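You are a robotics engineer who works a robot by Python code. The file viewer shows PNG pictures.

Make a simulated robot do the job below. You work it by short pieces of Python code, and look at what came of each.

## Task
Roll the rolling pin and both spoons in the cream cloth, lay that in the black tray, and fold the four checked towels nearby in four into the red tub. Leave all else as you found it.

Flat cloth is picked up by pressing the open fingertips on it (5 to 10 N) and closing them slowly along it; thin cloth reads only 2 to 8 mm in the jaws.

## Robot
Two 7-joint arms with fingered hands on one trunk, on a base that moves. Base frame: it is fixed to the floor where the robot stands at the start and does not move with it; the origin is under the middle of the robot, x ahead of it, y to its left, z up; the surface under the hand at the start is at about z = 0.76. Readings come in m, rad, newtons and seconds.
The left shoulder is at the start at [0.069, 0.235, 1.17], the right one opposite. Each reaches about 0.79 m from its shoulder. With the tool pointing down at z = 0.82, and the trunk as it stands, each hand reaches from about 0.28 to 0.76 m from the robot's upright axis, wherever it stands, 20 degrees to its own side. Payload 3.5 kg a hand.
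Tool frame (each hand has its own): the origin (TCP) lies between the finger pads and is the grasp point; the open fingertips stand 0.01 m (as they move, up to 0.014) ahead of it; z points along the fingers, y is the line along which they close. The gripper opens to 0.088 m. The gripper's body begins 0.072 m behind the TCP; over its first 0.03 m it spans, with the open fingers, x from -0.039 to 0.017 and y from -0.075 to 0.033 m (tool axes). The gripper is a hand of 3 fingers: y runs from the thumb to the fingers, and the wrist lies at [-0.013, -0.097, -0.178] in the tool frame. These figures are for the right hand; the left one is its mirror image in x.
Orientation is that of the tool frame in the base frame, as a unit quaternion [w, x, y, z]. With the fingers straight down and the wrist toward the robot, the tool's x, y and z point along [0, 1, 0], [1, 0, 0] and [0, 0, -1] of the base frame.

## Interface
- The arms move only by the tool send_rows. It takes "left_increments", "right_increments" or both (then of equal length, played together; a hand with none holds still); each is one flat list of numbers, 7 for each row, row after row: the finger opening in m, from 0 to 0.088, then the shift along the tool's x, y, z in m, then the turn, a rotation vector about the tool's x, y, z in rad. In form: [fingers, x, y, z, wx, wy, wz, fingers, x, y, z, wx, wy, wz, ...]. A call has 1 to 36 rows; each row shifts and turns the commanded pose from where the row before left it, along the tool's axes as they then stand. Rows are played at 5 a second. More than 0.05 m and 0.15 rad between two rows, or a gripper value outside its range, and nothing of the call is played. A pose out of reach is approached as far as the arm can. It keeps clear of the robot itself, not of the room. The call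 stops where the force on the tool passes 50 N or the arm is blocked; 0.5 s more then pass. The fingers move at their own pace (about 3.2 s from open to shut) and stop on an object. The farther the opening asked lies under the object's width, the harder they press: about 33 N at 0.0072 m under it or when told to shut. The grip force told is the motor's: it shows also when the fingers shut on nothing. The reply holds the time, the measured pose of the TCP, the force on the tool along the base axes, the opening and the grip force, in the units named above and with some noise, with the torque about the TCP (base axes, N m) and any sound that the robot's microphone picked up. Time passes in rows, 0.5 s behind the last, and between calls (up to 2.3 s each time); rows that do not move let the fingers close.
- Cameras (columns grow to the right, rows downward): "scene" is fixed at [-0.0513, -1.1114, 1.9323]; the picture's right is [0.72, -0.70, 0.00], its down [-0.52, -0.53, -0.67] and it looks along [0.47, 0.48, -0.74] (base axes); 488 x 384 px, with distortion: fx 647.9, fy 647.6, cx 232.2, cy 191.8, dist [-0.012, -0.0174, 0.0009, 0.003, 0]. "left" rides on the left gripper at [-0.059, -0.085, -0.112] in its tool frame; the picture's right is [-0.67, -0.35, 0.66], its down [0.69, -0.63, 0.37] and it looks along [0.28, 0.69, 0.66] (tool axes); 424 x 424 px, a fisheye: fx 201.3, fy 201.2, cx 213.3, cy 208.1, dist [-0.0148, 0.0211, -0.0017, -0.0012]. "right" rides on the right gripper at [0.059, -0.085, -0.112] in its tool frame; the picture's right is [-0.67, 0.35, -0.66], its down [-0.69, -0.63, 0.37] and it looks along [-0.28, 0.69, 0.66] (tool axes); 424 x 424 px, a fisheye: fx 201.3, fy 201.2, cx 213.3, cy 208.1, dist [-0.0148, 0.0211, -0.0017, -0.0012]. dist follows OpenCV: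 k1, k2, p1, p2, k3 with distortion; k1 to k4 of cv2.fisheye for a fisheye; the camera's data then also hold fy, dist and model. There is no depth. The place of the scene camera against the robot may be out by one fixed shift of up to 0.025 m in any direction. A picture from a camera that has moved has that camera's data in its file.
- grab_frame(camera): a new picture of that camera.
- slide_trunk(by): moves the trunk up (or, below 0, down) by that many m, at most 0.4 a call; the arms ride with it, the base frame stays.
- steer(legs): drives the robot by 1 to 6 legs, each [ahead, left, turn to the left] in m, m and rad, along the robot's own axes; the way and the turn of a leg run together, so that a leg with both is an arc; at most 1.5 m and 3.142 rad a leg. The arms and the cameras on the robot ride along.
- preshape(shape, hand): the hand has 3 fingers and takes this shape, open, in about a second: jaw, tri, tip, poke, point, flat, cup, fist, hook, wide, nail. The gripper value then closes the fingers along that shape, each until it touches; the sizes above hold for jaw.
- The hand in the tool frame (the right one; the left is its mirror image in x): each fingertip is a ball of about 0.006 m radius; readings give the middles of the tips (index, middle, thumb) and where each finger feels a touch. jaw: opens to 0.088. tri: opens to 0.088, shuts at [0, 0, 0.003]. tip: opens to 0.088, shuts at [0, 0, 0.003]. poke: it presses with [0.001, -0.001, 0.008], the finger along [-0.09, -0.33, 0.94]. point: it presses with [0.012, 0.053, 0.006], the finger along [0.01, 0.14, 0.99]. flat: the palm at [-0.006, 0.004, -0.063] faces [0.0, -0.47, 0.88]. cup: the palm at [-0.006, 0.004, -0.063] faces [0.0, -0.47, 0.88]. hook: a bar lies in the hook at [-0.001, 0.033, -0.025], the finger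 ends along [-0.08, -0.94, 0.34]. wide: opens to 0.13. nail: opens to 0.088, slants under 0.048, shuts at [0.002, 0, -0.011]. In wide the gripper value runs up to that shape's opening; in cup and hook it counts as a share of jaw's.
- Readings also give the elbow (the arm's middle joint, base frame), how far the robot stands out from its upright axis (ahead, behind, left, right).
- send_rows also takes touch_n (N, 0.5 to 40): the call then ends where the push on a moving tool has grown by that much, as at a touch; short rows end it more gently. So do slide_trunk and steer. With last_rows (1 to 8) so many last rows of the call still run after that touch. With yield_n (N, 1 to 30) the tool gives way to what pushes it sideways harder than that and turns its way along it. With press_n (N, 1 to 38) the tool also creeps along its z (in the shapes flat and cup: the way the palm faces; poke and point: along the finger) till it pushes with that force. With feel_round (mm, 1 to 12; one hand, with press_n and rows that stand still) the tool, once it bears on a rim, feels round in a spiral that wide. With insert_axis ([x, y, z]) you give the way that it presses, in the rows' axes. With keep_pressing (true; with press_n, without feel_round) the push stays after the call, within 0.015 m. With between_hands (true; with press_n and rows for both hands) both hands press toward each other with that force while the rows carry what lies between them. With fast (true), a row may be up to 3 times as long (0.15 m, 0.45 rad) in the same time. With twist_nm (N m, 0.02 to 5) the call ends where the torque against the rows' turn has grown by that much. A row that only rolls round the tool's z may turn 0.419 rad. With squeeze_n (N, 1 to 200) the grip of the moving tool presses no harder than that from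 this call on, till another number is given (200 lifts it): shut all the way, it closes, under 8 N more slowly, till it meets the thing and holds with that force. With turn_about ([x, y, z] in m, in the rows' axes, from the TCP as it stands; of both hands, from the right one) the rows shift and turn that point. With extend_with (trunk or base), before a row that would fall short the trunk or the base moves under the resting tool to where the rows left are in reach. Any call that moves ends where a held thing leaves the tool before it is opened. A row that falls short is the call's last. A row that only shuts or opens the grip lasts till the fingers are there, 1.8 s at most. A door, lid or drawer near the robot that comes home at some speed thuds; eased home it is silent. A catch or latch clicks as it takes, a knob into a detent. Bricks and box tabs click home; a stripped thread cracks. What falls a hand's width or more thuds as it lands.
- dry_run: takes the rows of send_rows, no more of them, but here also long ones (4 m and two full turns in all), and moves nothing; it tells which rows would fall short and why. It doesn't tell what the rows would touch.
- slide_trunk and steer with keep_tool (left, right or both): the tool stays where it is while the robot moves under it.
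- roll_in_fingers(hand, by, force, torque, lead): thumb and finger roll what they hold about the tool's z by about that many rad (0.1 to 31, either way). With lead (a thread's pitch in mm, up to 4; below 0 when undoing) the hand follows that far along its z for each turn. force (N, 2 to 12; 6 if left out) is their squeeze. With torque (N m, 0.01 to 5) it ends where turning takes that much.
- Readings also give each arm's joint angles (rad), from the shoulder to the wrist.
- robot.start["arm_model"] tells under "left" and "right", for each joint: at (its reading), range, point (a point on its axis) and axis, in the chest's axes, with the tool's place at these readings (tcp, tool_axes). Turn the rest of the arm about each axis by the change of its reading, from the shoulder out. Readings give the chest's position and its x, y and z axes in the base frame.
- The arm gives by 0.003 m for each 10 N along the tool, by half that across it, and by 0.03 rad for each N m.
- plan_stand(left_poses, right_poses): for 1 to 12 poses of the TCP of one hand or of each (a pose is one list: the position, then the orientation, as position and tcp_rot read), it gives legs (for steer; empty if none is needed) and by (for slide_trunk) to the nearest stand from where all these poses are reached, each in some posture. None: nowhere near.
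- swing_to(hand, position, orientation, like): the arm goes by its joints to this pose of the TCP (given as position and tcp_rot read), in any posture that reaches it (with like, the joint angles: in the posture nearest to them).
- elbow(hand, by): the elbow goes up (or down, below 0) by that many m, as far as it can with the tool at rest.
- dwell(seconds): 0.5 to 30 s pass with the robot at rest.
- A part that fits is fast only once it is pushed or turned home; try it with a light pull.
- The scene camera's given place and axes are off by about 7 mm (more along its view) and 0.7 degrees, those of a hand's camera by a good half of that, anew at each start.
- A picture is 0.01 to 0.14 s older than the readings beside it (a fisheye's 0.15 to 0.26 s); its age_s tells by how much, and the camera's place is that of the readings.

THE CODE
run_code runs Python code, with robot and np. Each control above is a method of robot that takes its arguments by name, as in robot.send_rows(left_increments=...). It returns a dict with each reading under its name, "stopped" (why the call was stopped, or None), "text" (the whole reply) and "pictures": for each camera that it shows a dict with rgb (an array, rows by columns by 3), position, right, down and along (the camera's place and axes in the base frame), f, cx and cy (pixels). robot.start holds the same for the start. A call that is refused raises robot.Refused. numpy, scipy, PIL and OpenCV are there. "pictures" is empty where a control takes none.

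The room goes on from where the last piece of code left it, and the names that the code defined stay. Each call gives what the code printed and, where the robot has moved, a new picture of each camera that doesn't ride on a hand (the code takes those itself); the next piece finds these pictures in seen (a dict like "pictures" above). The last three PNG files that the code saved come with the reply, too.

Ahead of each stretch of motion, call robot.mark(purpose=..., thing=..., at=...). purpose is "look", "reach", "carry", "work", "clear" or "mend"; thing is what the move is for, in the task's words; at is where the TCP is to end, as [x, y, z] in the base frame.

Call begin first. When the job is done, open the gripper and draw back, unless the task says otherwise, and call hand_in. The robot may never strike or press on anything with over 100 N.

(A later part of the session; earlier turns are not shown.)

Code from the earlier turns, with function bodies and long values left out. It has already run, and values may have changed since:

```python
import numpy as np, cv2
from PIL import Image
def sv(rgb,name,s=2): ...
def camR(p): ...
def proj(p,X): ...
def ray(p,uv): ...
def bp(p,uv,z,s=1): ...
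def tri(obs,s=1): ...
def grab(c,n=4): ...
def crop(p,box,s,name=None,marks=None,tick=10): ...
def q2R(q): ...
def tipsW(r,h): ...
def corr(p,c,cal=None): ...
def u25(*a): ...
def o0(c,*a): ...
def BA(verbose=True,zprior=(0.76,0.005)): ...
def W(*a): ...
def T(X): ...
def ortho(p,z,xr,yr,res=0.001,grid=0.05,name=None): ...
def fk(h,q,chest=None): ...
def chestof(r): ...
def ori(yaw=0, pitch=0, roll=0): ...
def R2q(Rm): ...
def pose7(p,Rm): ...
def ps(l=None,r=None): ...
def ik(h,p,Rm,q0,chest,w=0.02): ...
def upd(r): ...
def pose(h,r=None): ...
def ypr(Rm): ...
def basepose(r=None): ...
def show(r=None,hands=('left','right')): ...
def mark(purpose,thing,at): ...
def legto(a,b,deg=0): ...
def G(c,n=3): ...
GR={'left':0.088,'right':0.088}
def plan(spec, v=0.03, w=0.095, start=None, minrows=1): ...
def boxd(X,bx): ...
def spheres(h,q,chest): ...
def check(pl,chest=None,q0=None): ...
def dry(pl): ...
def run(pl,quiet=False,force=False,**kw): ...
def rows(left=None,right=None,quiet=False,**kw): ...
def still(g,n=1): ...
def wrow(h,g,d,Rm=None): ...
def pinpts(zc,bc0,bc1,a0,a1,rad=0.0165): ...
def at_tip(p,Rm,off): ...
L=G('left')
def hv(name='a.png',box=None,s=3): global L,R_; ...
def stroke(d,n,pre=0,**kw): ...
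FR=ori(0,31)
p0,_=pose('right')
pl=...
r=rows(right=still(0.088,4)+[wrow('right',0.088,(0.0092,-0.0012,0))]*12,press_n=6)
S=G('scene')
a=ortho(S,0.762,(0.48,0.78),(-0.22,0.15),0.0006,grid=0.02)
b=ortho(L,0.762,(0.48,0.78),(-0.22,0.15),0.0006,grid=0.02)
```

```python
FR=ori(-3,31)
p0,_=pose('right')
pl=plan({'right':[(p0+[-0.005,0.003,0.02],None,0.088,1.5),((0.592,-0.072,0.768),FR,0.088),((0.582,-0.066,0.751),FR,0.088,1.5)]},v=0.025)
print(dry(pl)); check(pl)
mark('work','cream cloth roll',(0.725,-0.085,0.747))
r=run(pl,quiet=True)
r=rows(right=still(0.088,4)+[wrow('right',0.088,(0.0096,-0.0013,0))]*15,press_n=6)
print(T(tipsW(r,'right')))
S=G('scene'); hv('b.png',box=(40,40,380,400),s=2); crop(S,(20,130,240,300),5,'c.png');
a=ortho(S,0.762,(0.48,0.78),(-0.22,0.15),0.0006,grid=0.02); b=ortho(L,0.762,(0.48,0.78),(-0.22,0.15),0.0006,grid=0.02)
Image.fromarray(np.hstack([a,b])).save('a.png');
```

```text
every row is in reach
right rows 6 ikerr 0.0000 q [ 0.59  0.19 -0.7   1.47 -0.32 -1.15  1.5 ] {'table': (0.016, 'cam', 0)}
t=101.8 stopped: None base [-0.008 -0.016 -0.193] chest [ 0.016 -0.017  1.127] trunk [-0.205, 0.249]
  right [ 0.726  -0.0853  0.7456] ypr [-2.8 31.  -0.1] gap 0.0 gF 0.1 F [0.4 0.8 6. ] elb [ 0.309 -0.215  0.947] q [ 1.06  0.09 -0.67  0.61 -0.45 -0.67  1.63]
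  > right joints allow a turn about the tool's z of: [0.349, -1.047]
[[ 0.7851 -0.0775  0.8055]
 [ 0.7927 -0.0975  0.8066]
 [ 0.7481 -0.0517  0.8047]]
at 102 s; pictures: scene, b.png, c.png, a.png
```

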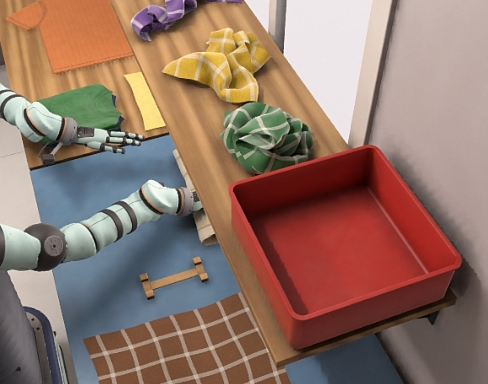

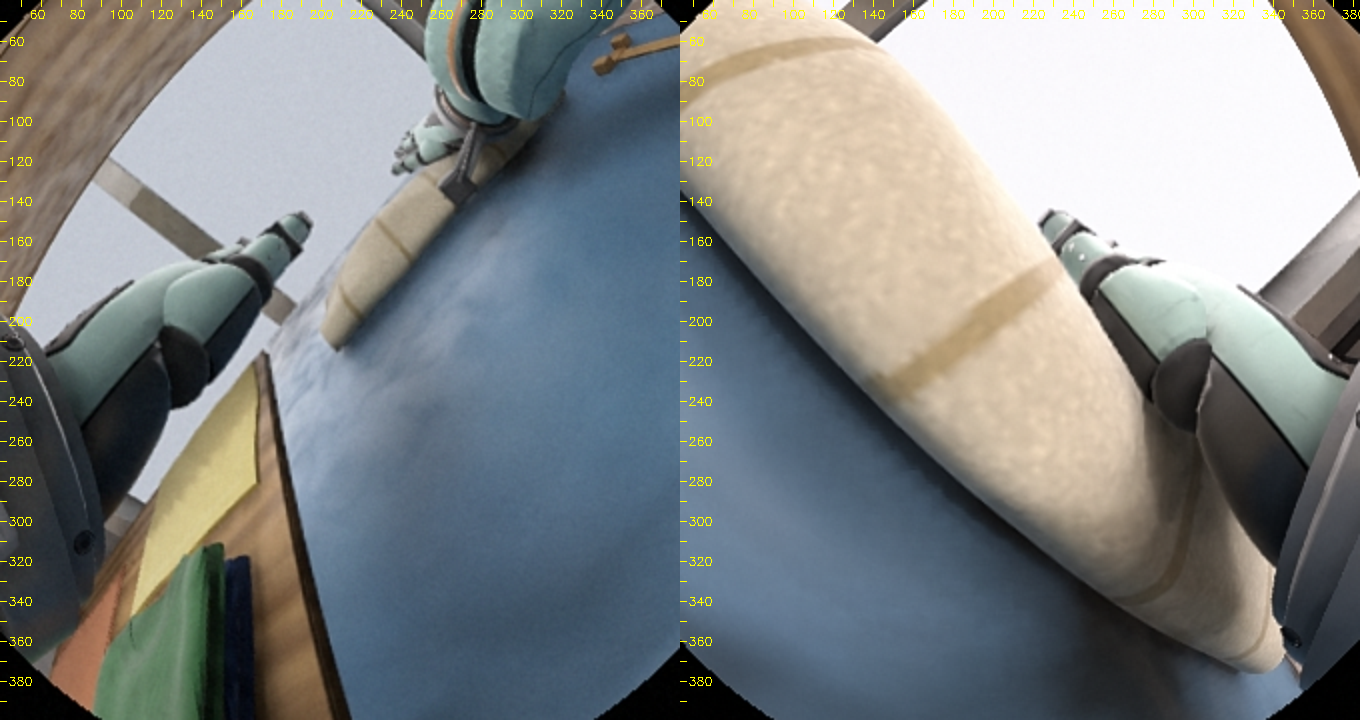

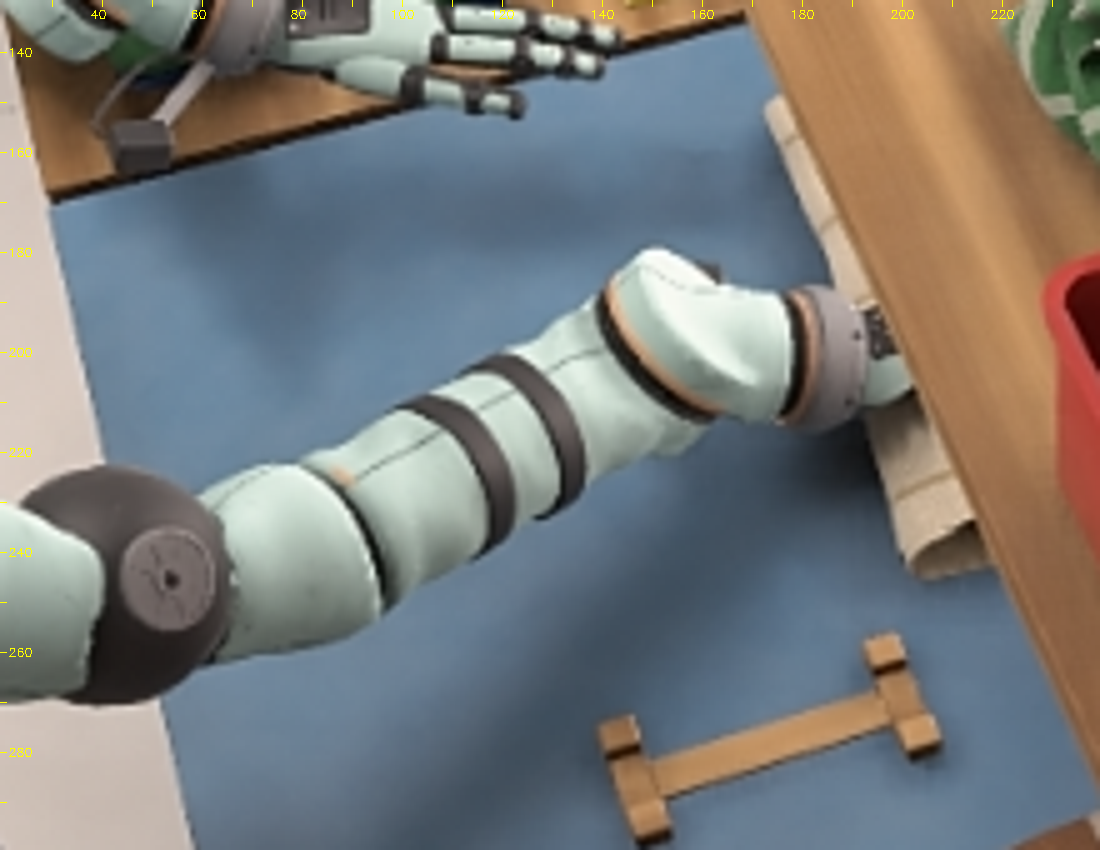

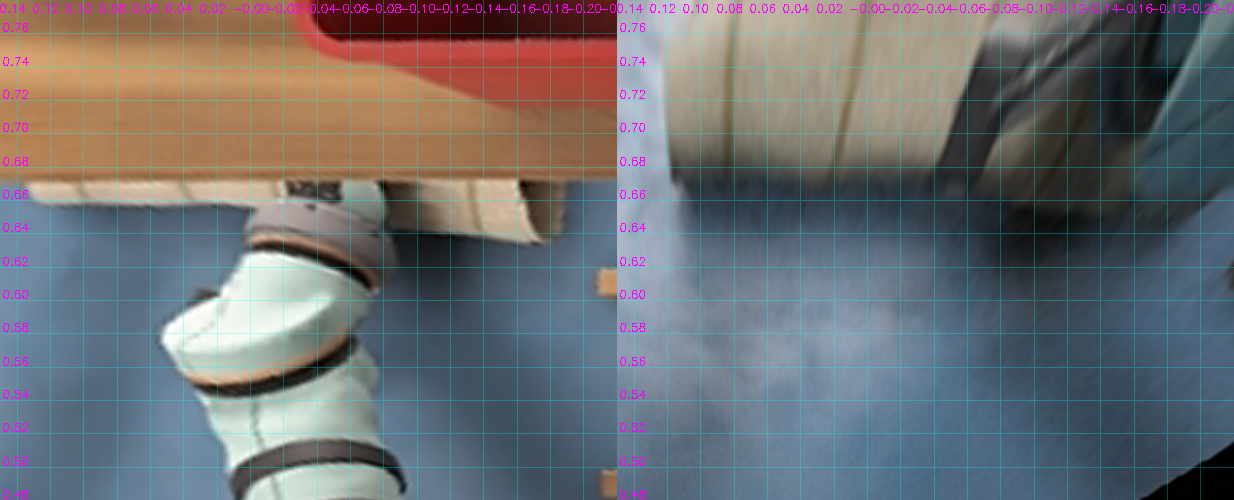

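```python
p0,_=pose('right'); pl0,_=pose('left')
pl=plan({'right':[(p0+[-0.008,0.003,0.025],None,0.088,1.5),((0.68,-0.03,0.832),ori(-6,12),0.088)],'left':[(pl0+[-0.02,0.01,0.015],None,0.088),((0.42,0.14,0.87),ori(-25,5),0.088)]},v=0.025)
print(dry(pl)); check(pl)
mark('reach','cream cloth roll',(0.685,-0.03,0.78))
r=run(pl,quiet=True)
r=upd(robot.preshape(shape='jaw',hand='right')); show()
R_=G('right'); L=G('left'); sv(R_['rgb'],'a.png',2.4); sv(L['rgb'],'c.png',2.4)
ortho(R_,0.778,(0.58,0.90),(-0.55,0.17),0.0006,grid=0.02,name='b.png');
```

```text
every row is in reach
right rows 6 ikerr 0.0000 q [ 1.1   0.02 -0.42  0.98  0.22 -1.35  1.22] {'table': (0.017, 'cam', 0)}
left rows 6 ikerr 0.0000 q [ 0.69  1.08 -0.72  2.38  1.05 -1.47  1.29] {}
t=105.4 stopped: None base [-0.008 -0.016 -0.193] chest [ 0.017 -0.016  1.127] trunk [-0.205, 0.249]
  left [0.4206 0.1403 0.87  ] ypr [-25.1   4.9  -0.1] gap 0.0807 gF 0.0 F [ 1.1  1.2 -0.9] elb [0.208 0.459 1.001] q [ 0.67  1.08 -0.7   2.39  1.06 -1.48  1.28]
  right [ 0.679  -0.0293  0.8301] ypr [-6.3 12.2  0. ] gap 0.084 gF 0.1 F [ 1.4 -1.  -1.2] elb [ 0.308 -0.191  0.953] q [ 1.08 -0.01 -0.39  1.    0.18 -1.36  1.21]
at 105 s; pictures: scene, a.png, c.png, b.png
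```

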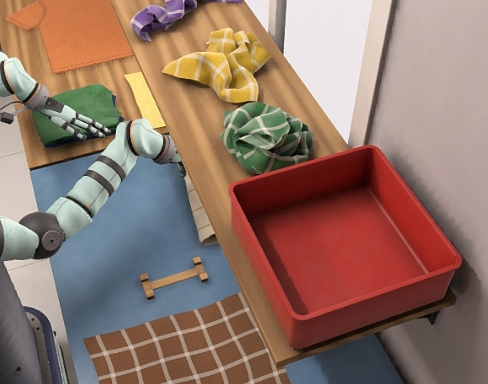

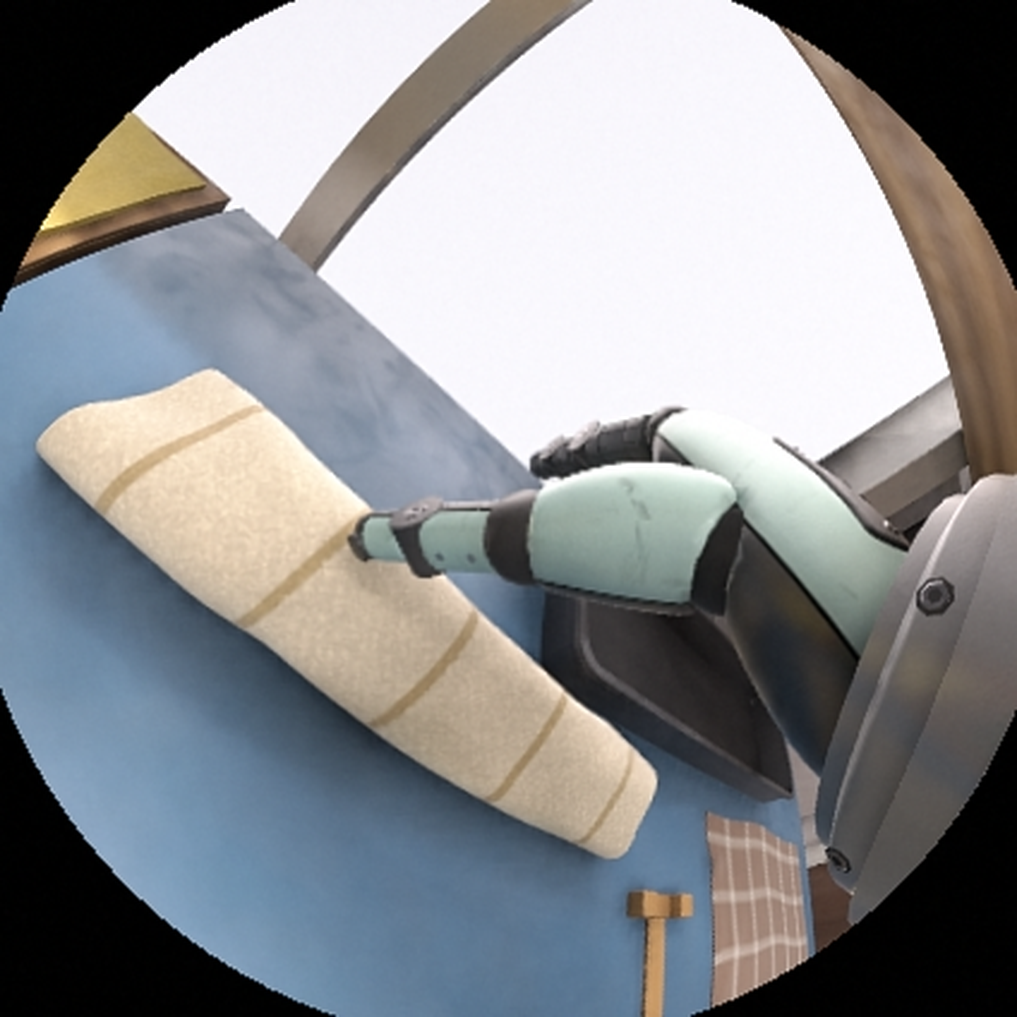

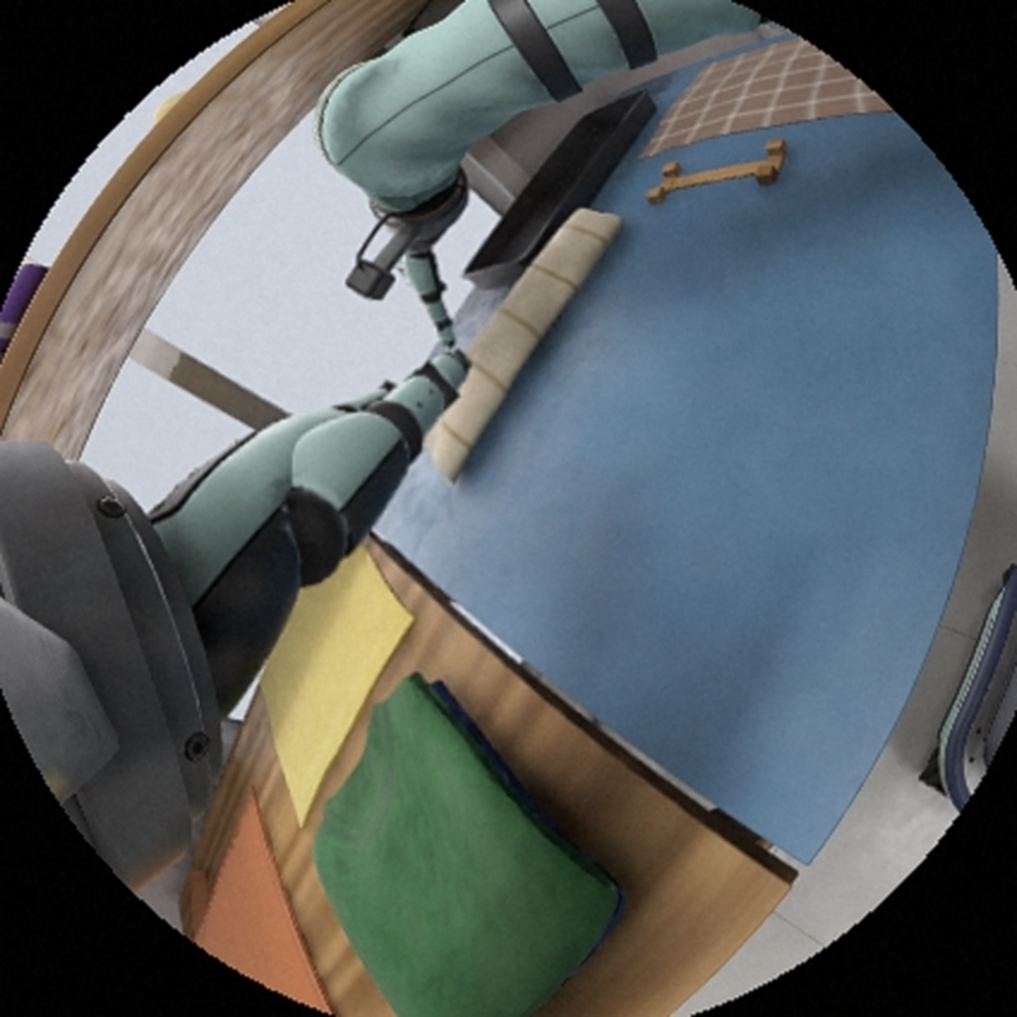

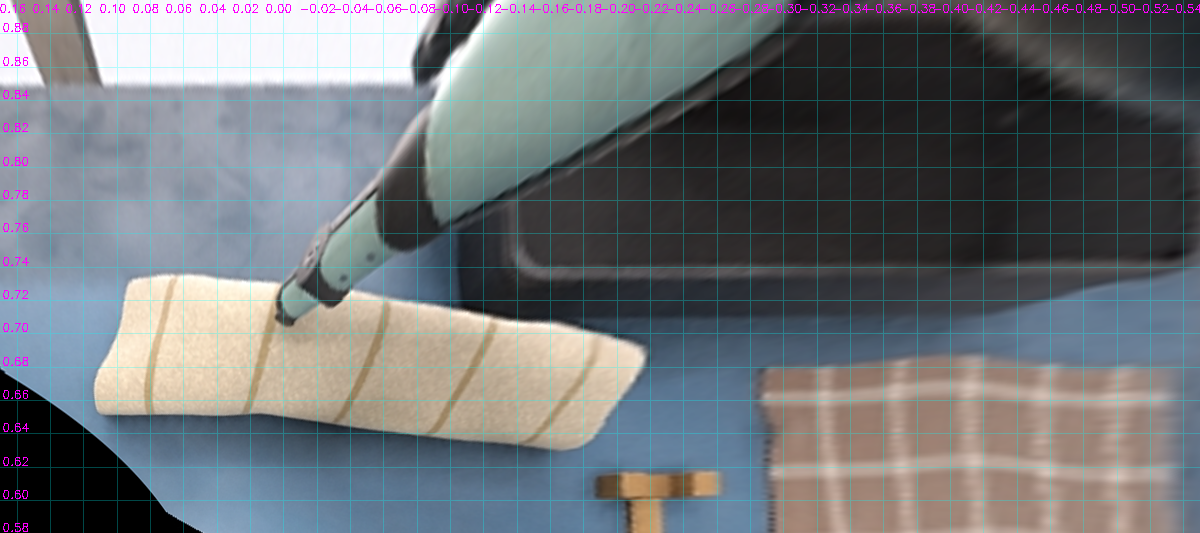

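```python
GR['right']=0.088
for pt in (4,7,10):
    pl=plan({'right':[((0.681,-0.033,0.80),ori(-7,pt),0.088),((0.681,-0.033,0.7735+0.0003*(pt-4)*2),ori(-7,pt),0.088,2)]},v=0.02); t=dry(pl); print(pt,t)
    if 'every' in t: break
check(pl)
r=run(pl); print(T(tipsW(r,'right')))
R_=G('right'); sv(R_['rgb'],'a.png',2.4)
```

```text
4 every row is in reach
right rows 4 ikerr 0.0000 q [ 1.19 -0.03 -0.38  0.65  0.23 -1.18  1.16] {'table': (0.039, 'finger', 4)}
t=107.3 stopped: None base [-0.008 -0.016 -0.193] chest [ 0.017 -0.016  1.127] trunk [-0.205, 0.249]
  right [ 0.6806 -0.0333  0.7738] ypr [-6.6  4.2 -0.1] gap 0.0872 gF 0.2 F [1.7 0.6 1.4] elb [ 0.319 -0.176  0.975] q [ 1.17 -0.04 -0.37  0.69  0.22 -1.21  1.15]
  > right joints allow a turn about the tool's z of: [0.175, -0.873]
[[ 0.7296 -0.0342  0.7753]
 [ 0.7293 -0.0485  0.7744]
 [ 0.6309 -0.0269  0.7693]]
at 107 s; pictures: scene, a.png
```

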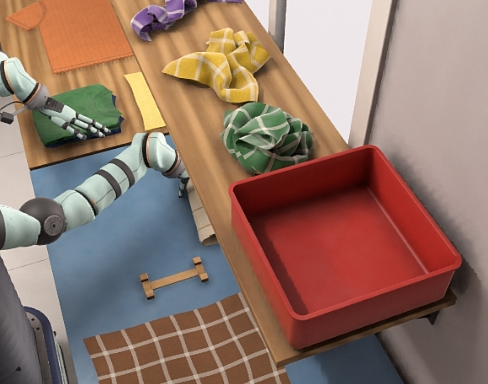

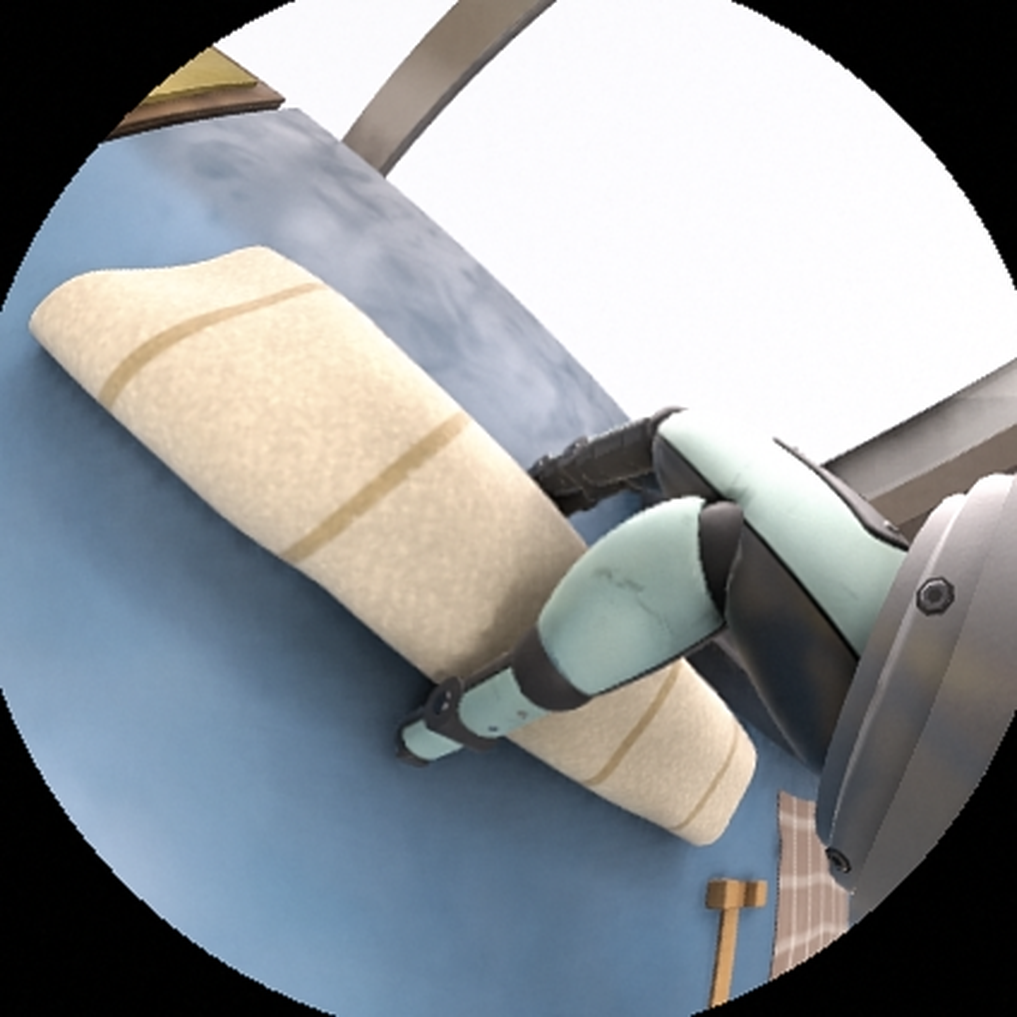

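```python
r=rows(right=[wrow('right',0,(0.001,0,0))]*8+still(0,2),squeeze_n=14)
mark('carry','cream cloth roll',(0.783,-0.303,0.785))
pl=plan({'right':[((0.692,-0.033,0.83),ori(-5,8),0)]},v=0.014)
r=run(pl)
R_=G('right'); L=G('left'); sv(R_['rgb'],'a.png',2.4); crop(L,(140,50,330,240),5,'b.png'); S=G('scene'); crop(S,(120,120,260,280),5,'c.png');
```

```text
t=109.8 stopped: None base [-0.008 -0.016 -0.193] chest [ 0.017 -0.016  1.127] trunk [-0.205, 0.249]
  right [ 0.6888 -0.0336  0.7736] ypr [-6.7  4.2 -0.1] gap 0.0483 gF 0.1 F [ 2.4  0.4 -1. ] elb [ 0.325 -0.17   0.988] q [ 1.22 -0.04 -0.37  0.59  0.22 -1.14  1.14]
  > left_mean force: [1.59, 0.51, -0.83]
  > right_mean force: [2.48, -0.58, -1.1]
  > right joints allow a turn about the tool's z of: [0.175, -0.873]
t=111.3 stopped: None base [-0.008 -0.016 -0.193] chest [ 0.017 -0.016  1.127] trunk [-0.205, 0.249]
  right [ 0.6913 -0.0333  0.8303] ypr [-5.2  7.8  0.2] gap 0.0081 gF 0.0 F [ 1.4  0.4 -1.4] elb [ 0.324 -0.188  0.976] q [ 1.17  0.01 -0.37  0.86  0.29 -1.33  1.14]
  > right joints allow a turn about the tool's z of: [0.524, -1.047]
at 111 s; pictures: scene, a.png, b.png, c.png
```

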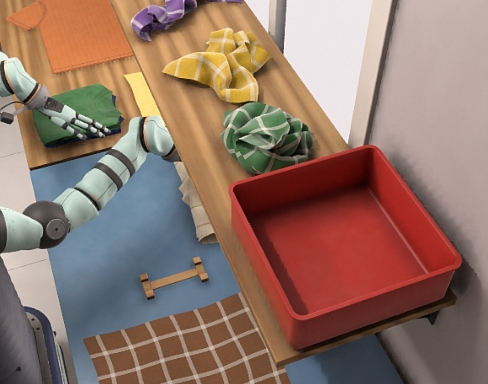

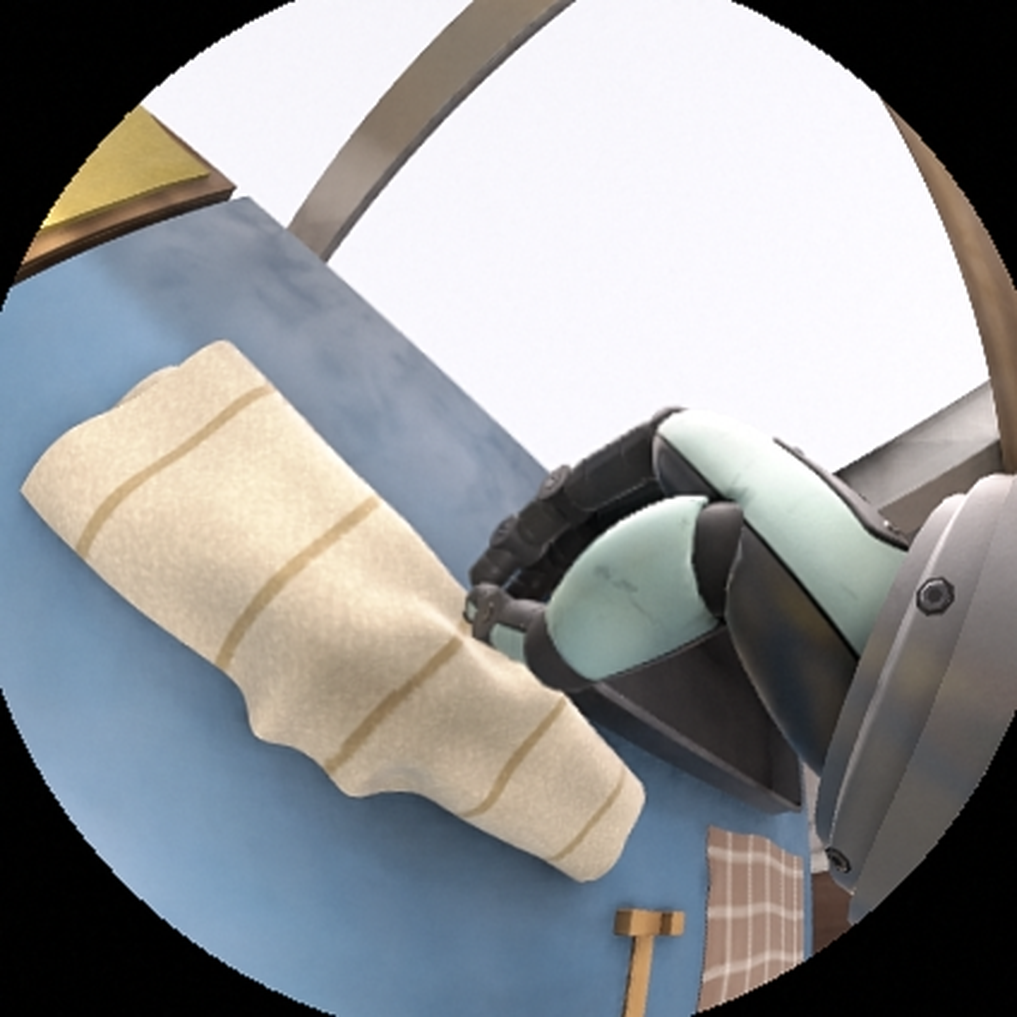

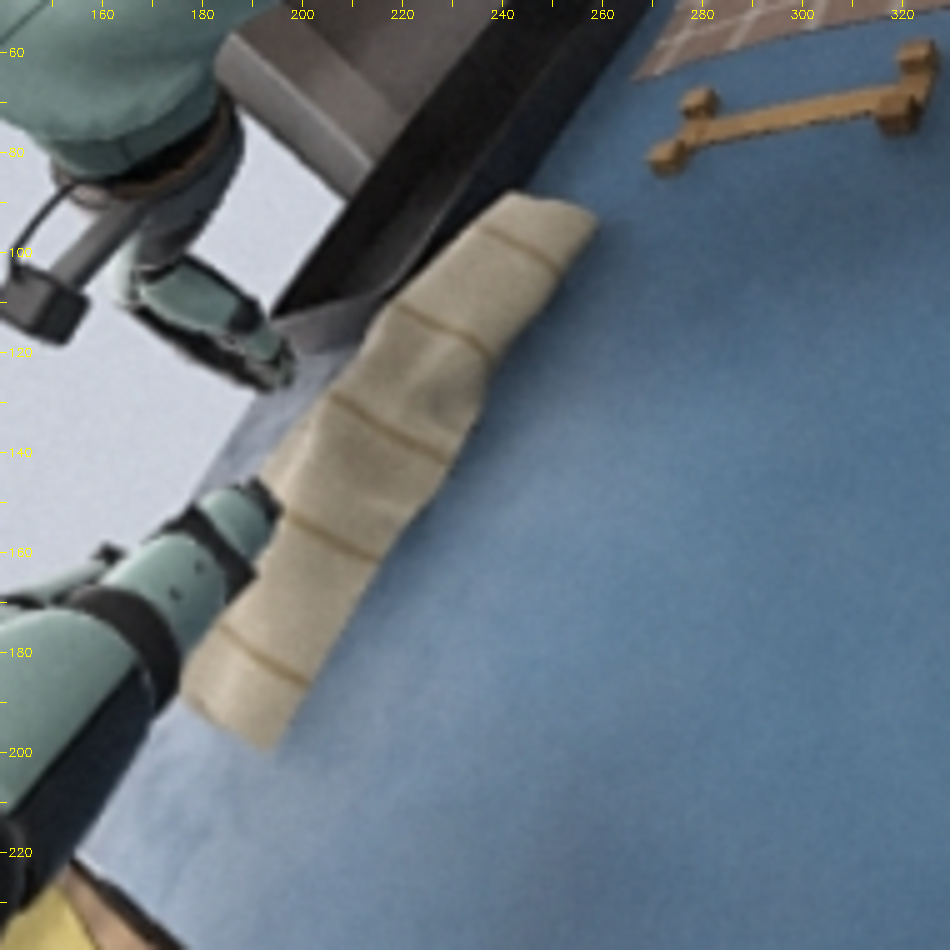

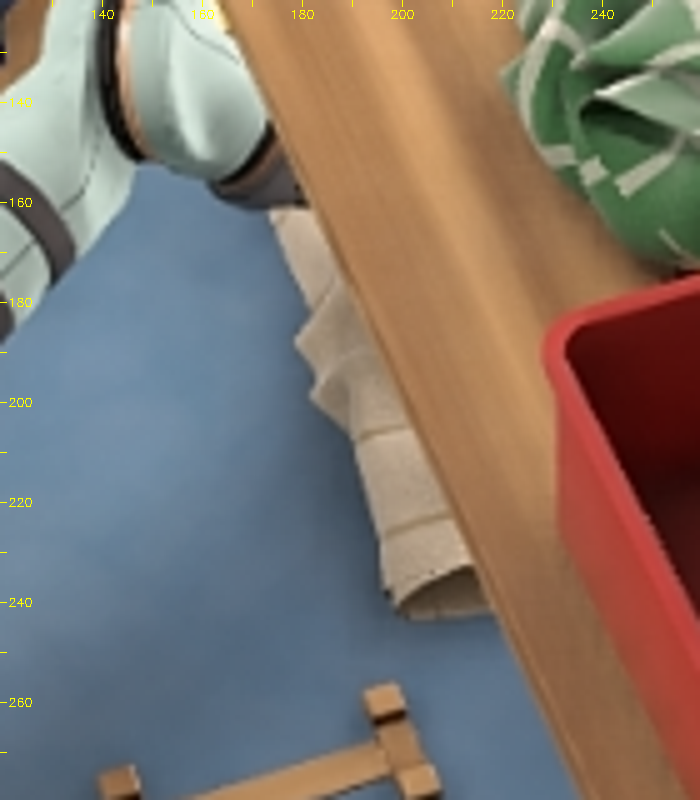

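```python
mark('mend','cream cloth roll',(0.68,-0.033,0.774))
r=rows(right=still(0.088,2))
R_=G('right'); L=G('left'); S=G('scene')
a=ortho(R_,0.778,(0.58,0.78),(-0.24,0.16),0.0005,grid=0.02); b=ortho(S,0.765,(0.58,0.70),(-0.24,0.16),0.0005,grid=0.02)
Image.fromarray(np.vstack([a,b])).save('a.png'); sv(R_['rgb'],'b.png',2.4)
```

```text
t=113.5 stopped: None base [-0.008 -0.016 -0.193] chest [ 0.017 -0.016  1.127] trunk [-0.205, 0.249]
  right [ 0.6915 -0.033   0.8303] ypr [-5.3  7.8  0.2] gap 0.0807 gF 0.0 F [ 1.5  1.1 -1.4] elb [ 0.324 -0.188  0.977] q [ 1.18  0.01 -0.37  0.86  0.29 -1.33  1.14]
  > left_mean force: [1.57, 0.49, -0.83]
  > right_mean force: [1.68, 0.29, -1.45]
  > right joints allow a turn about the tool's z of: [0.524, -1.047]
at 114 s; pictures: scene, a.png, b.png
```

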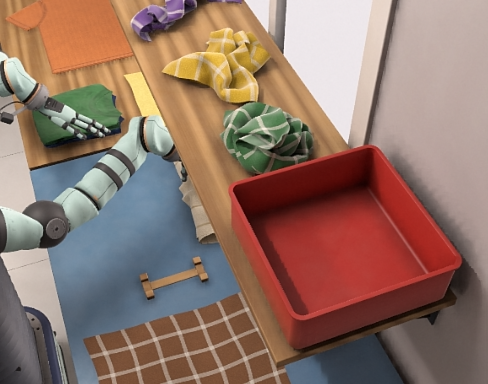

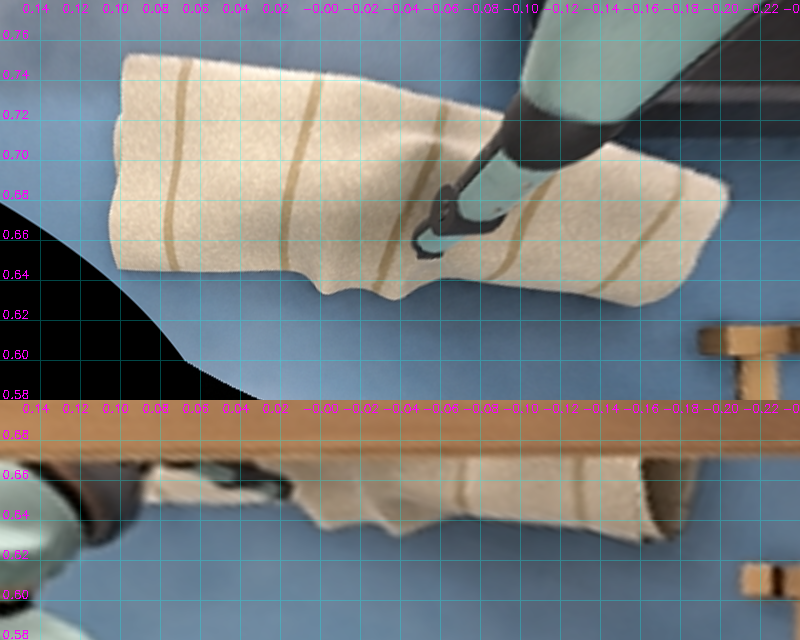

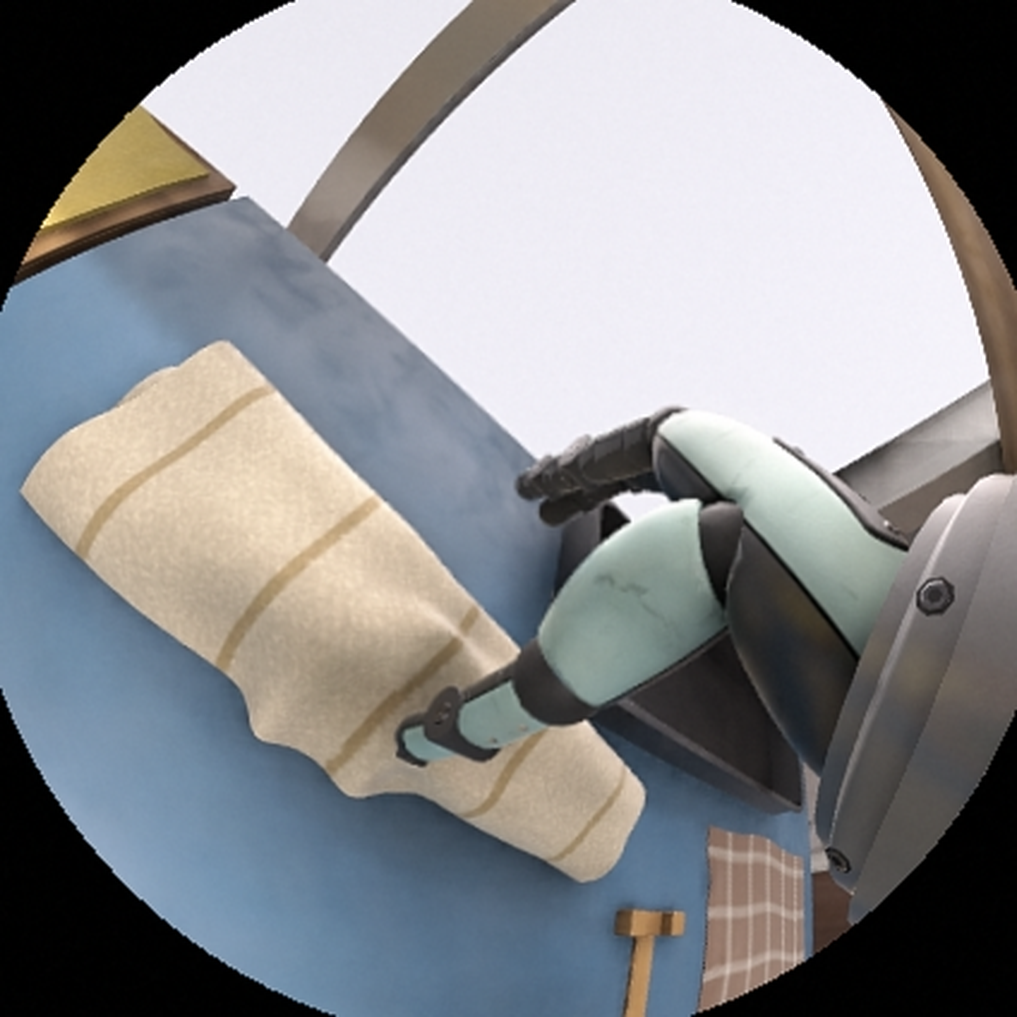

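```python
pl=plan({'right':[((0.692,-0.035,0.80),ori(-11,4),0.088),((0.692,-0.035,0.7735),ori(-11,4),0.088,2)]},v=0.02); print(dry(pl))
r=run(pl)
r=rows(right=still(0,2),squeeze_n=14); print(r['right_fingertips'])
R_=G('right'); L=G('left'); sv(R_['rgb'],'a.png',2.4); crop(L,(140,50,330,240),5,'b.png')
```

```text
every row is in reach
t=117.7 stopped: None base [-0.008 -0.016 -0.193] chest [ 0.017 -0.016  1.127] trunk [-0.205, 0.249]
  right [ 0.6924 -0.0351  0.7729] ypr [-10.8   4.2  -0.1] gap 0.0807 gF 0.0 F [ 1.2 -1.   0.6] elb [ 0.333 -0.164  1.007] q [ 1.3  -0.03 -0.55  0.46  0.34 -1.12  1.28]
  > right joints allow a turn about the tool's z of: [0.0, -0.873]
t=121.8 stopped: None base [-0.008 -0.016 -0.193] chest [ 0.017 -0.016  1.127] trunk [-0.205, 0.249]
  right [ 0.6922 -0.0353  0.773 ] ypr [-10.8   4.   -0.2] gap 0.02 gF 13.9 F [ 1.3 -0.6  0.3] elb [ 0.334 -0.163  1.008] q [ 1.31 -0.03 -0.55  0.46  0.34 -1.12  1.28]
  > left_mean force: [1.46, 0.85, -0.74]
  > right_mean force: [0.62, -1.07, 1.08]
  > right joints allow a turn about the tool's z of: [0.0, -0.873]
[[0.0054, 0.0058, 0.002], [-0.0087, 0.0051, 0.0022], [0.0002, -0.0262, 0.0028]]
at 122 s; pictures: scene, a.png, b.png
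```

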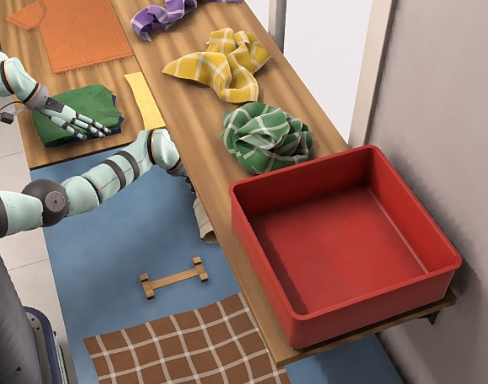

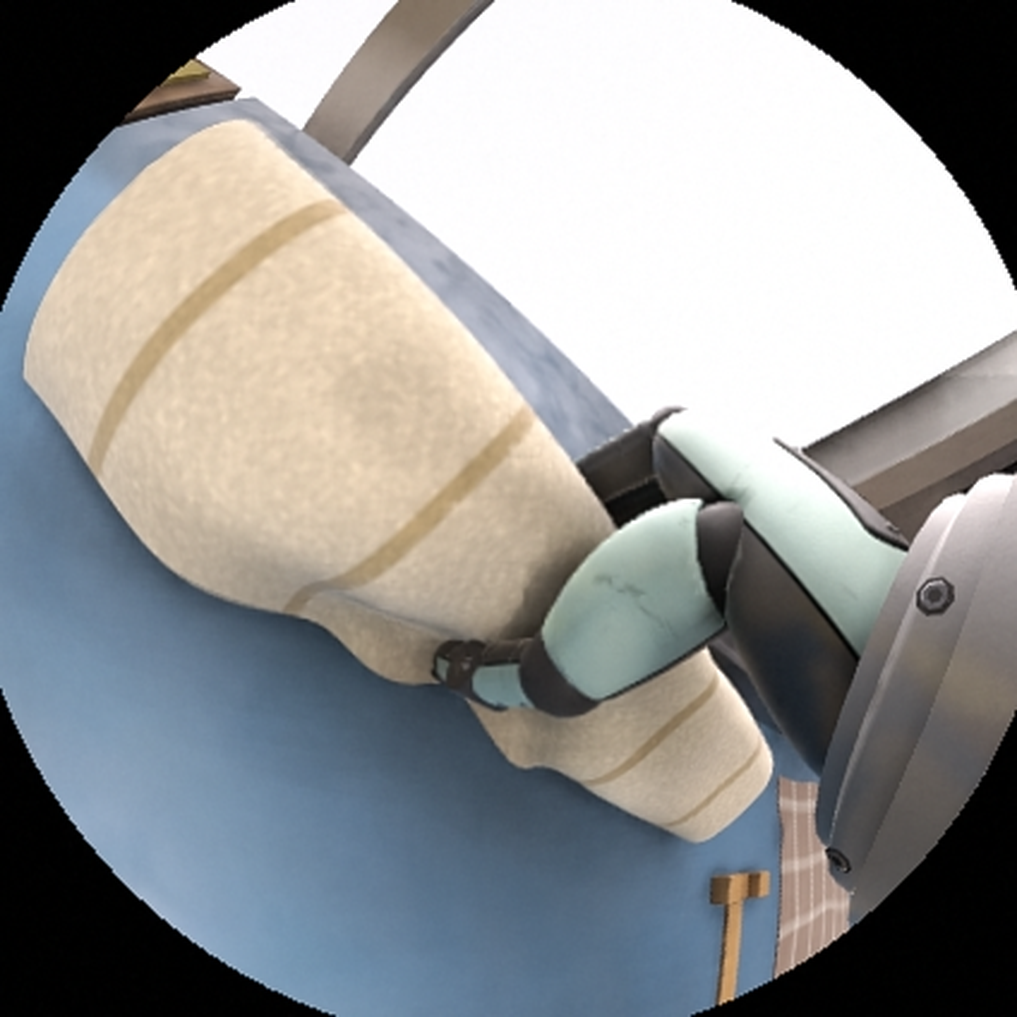

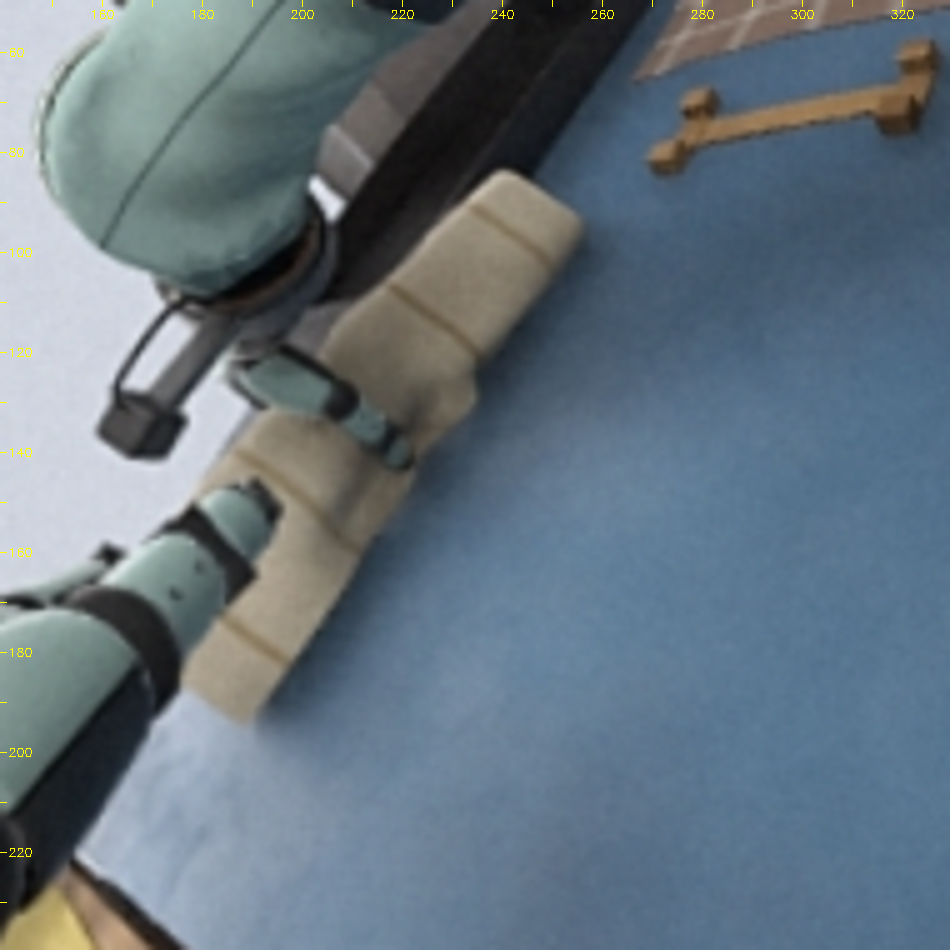

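```python
mark('carry','cream cloth roll',(0.783,-0.303,0.785))
pl=plan({'right':[((0.688,-0.035,0.825),ori(-7,6),0)]},v=0.012)
r=run(pl); print(r['right_fingertips'])
R_=G('right'); L=G('left'); sv(R_['rgb'],'a.png',2.4); crop(L,(140,50,330,240),5,'b.png'); S=G('scene'); crop(S,(120,120,260,280),5,'c.png');
```

```text
t=124.0 stopped: None base [-0.008 -0.016 -0.193] chest [ 0.017 -0.016  1.127] trunk [-0.205, 0.249]
  right [ 0.688  -0.0347  0.8249] ypr [-7.3  5.9  0.2] gap 0.0046 gF 14.3 F [ 0.8  1.6 -3. ] elb [ 0.33  -0.195  0.985] q [ 1.21  0.05 -0.48  0.84  0.4  -1.37  1.25]
  > right_touch: [[0.0063, 0.0061, -0.0329], -, [0.0008, -0.0248, -0.0314]]
  > right joints allow a turn about the tool's z of: [0.349, -1.047]
[[0.0039, 0.0006, 0.0033], [-0.008, -0.0026, 0.0039], [0.0012, -0.0219, 0.0018]]
at 124 s; pictures: scene, a.png, b.png, c.png
```

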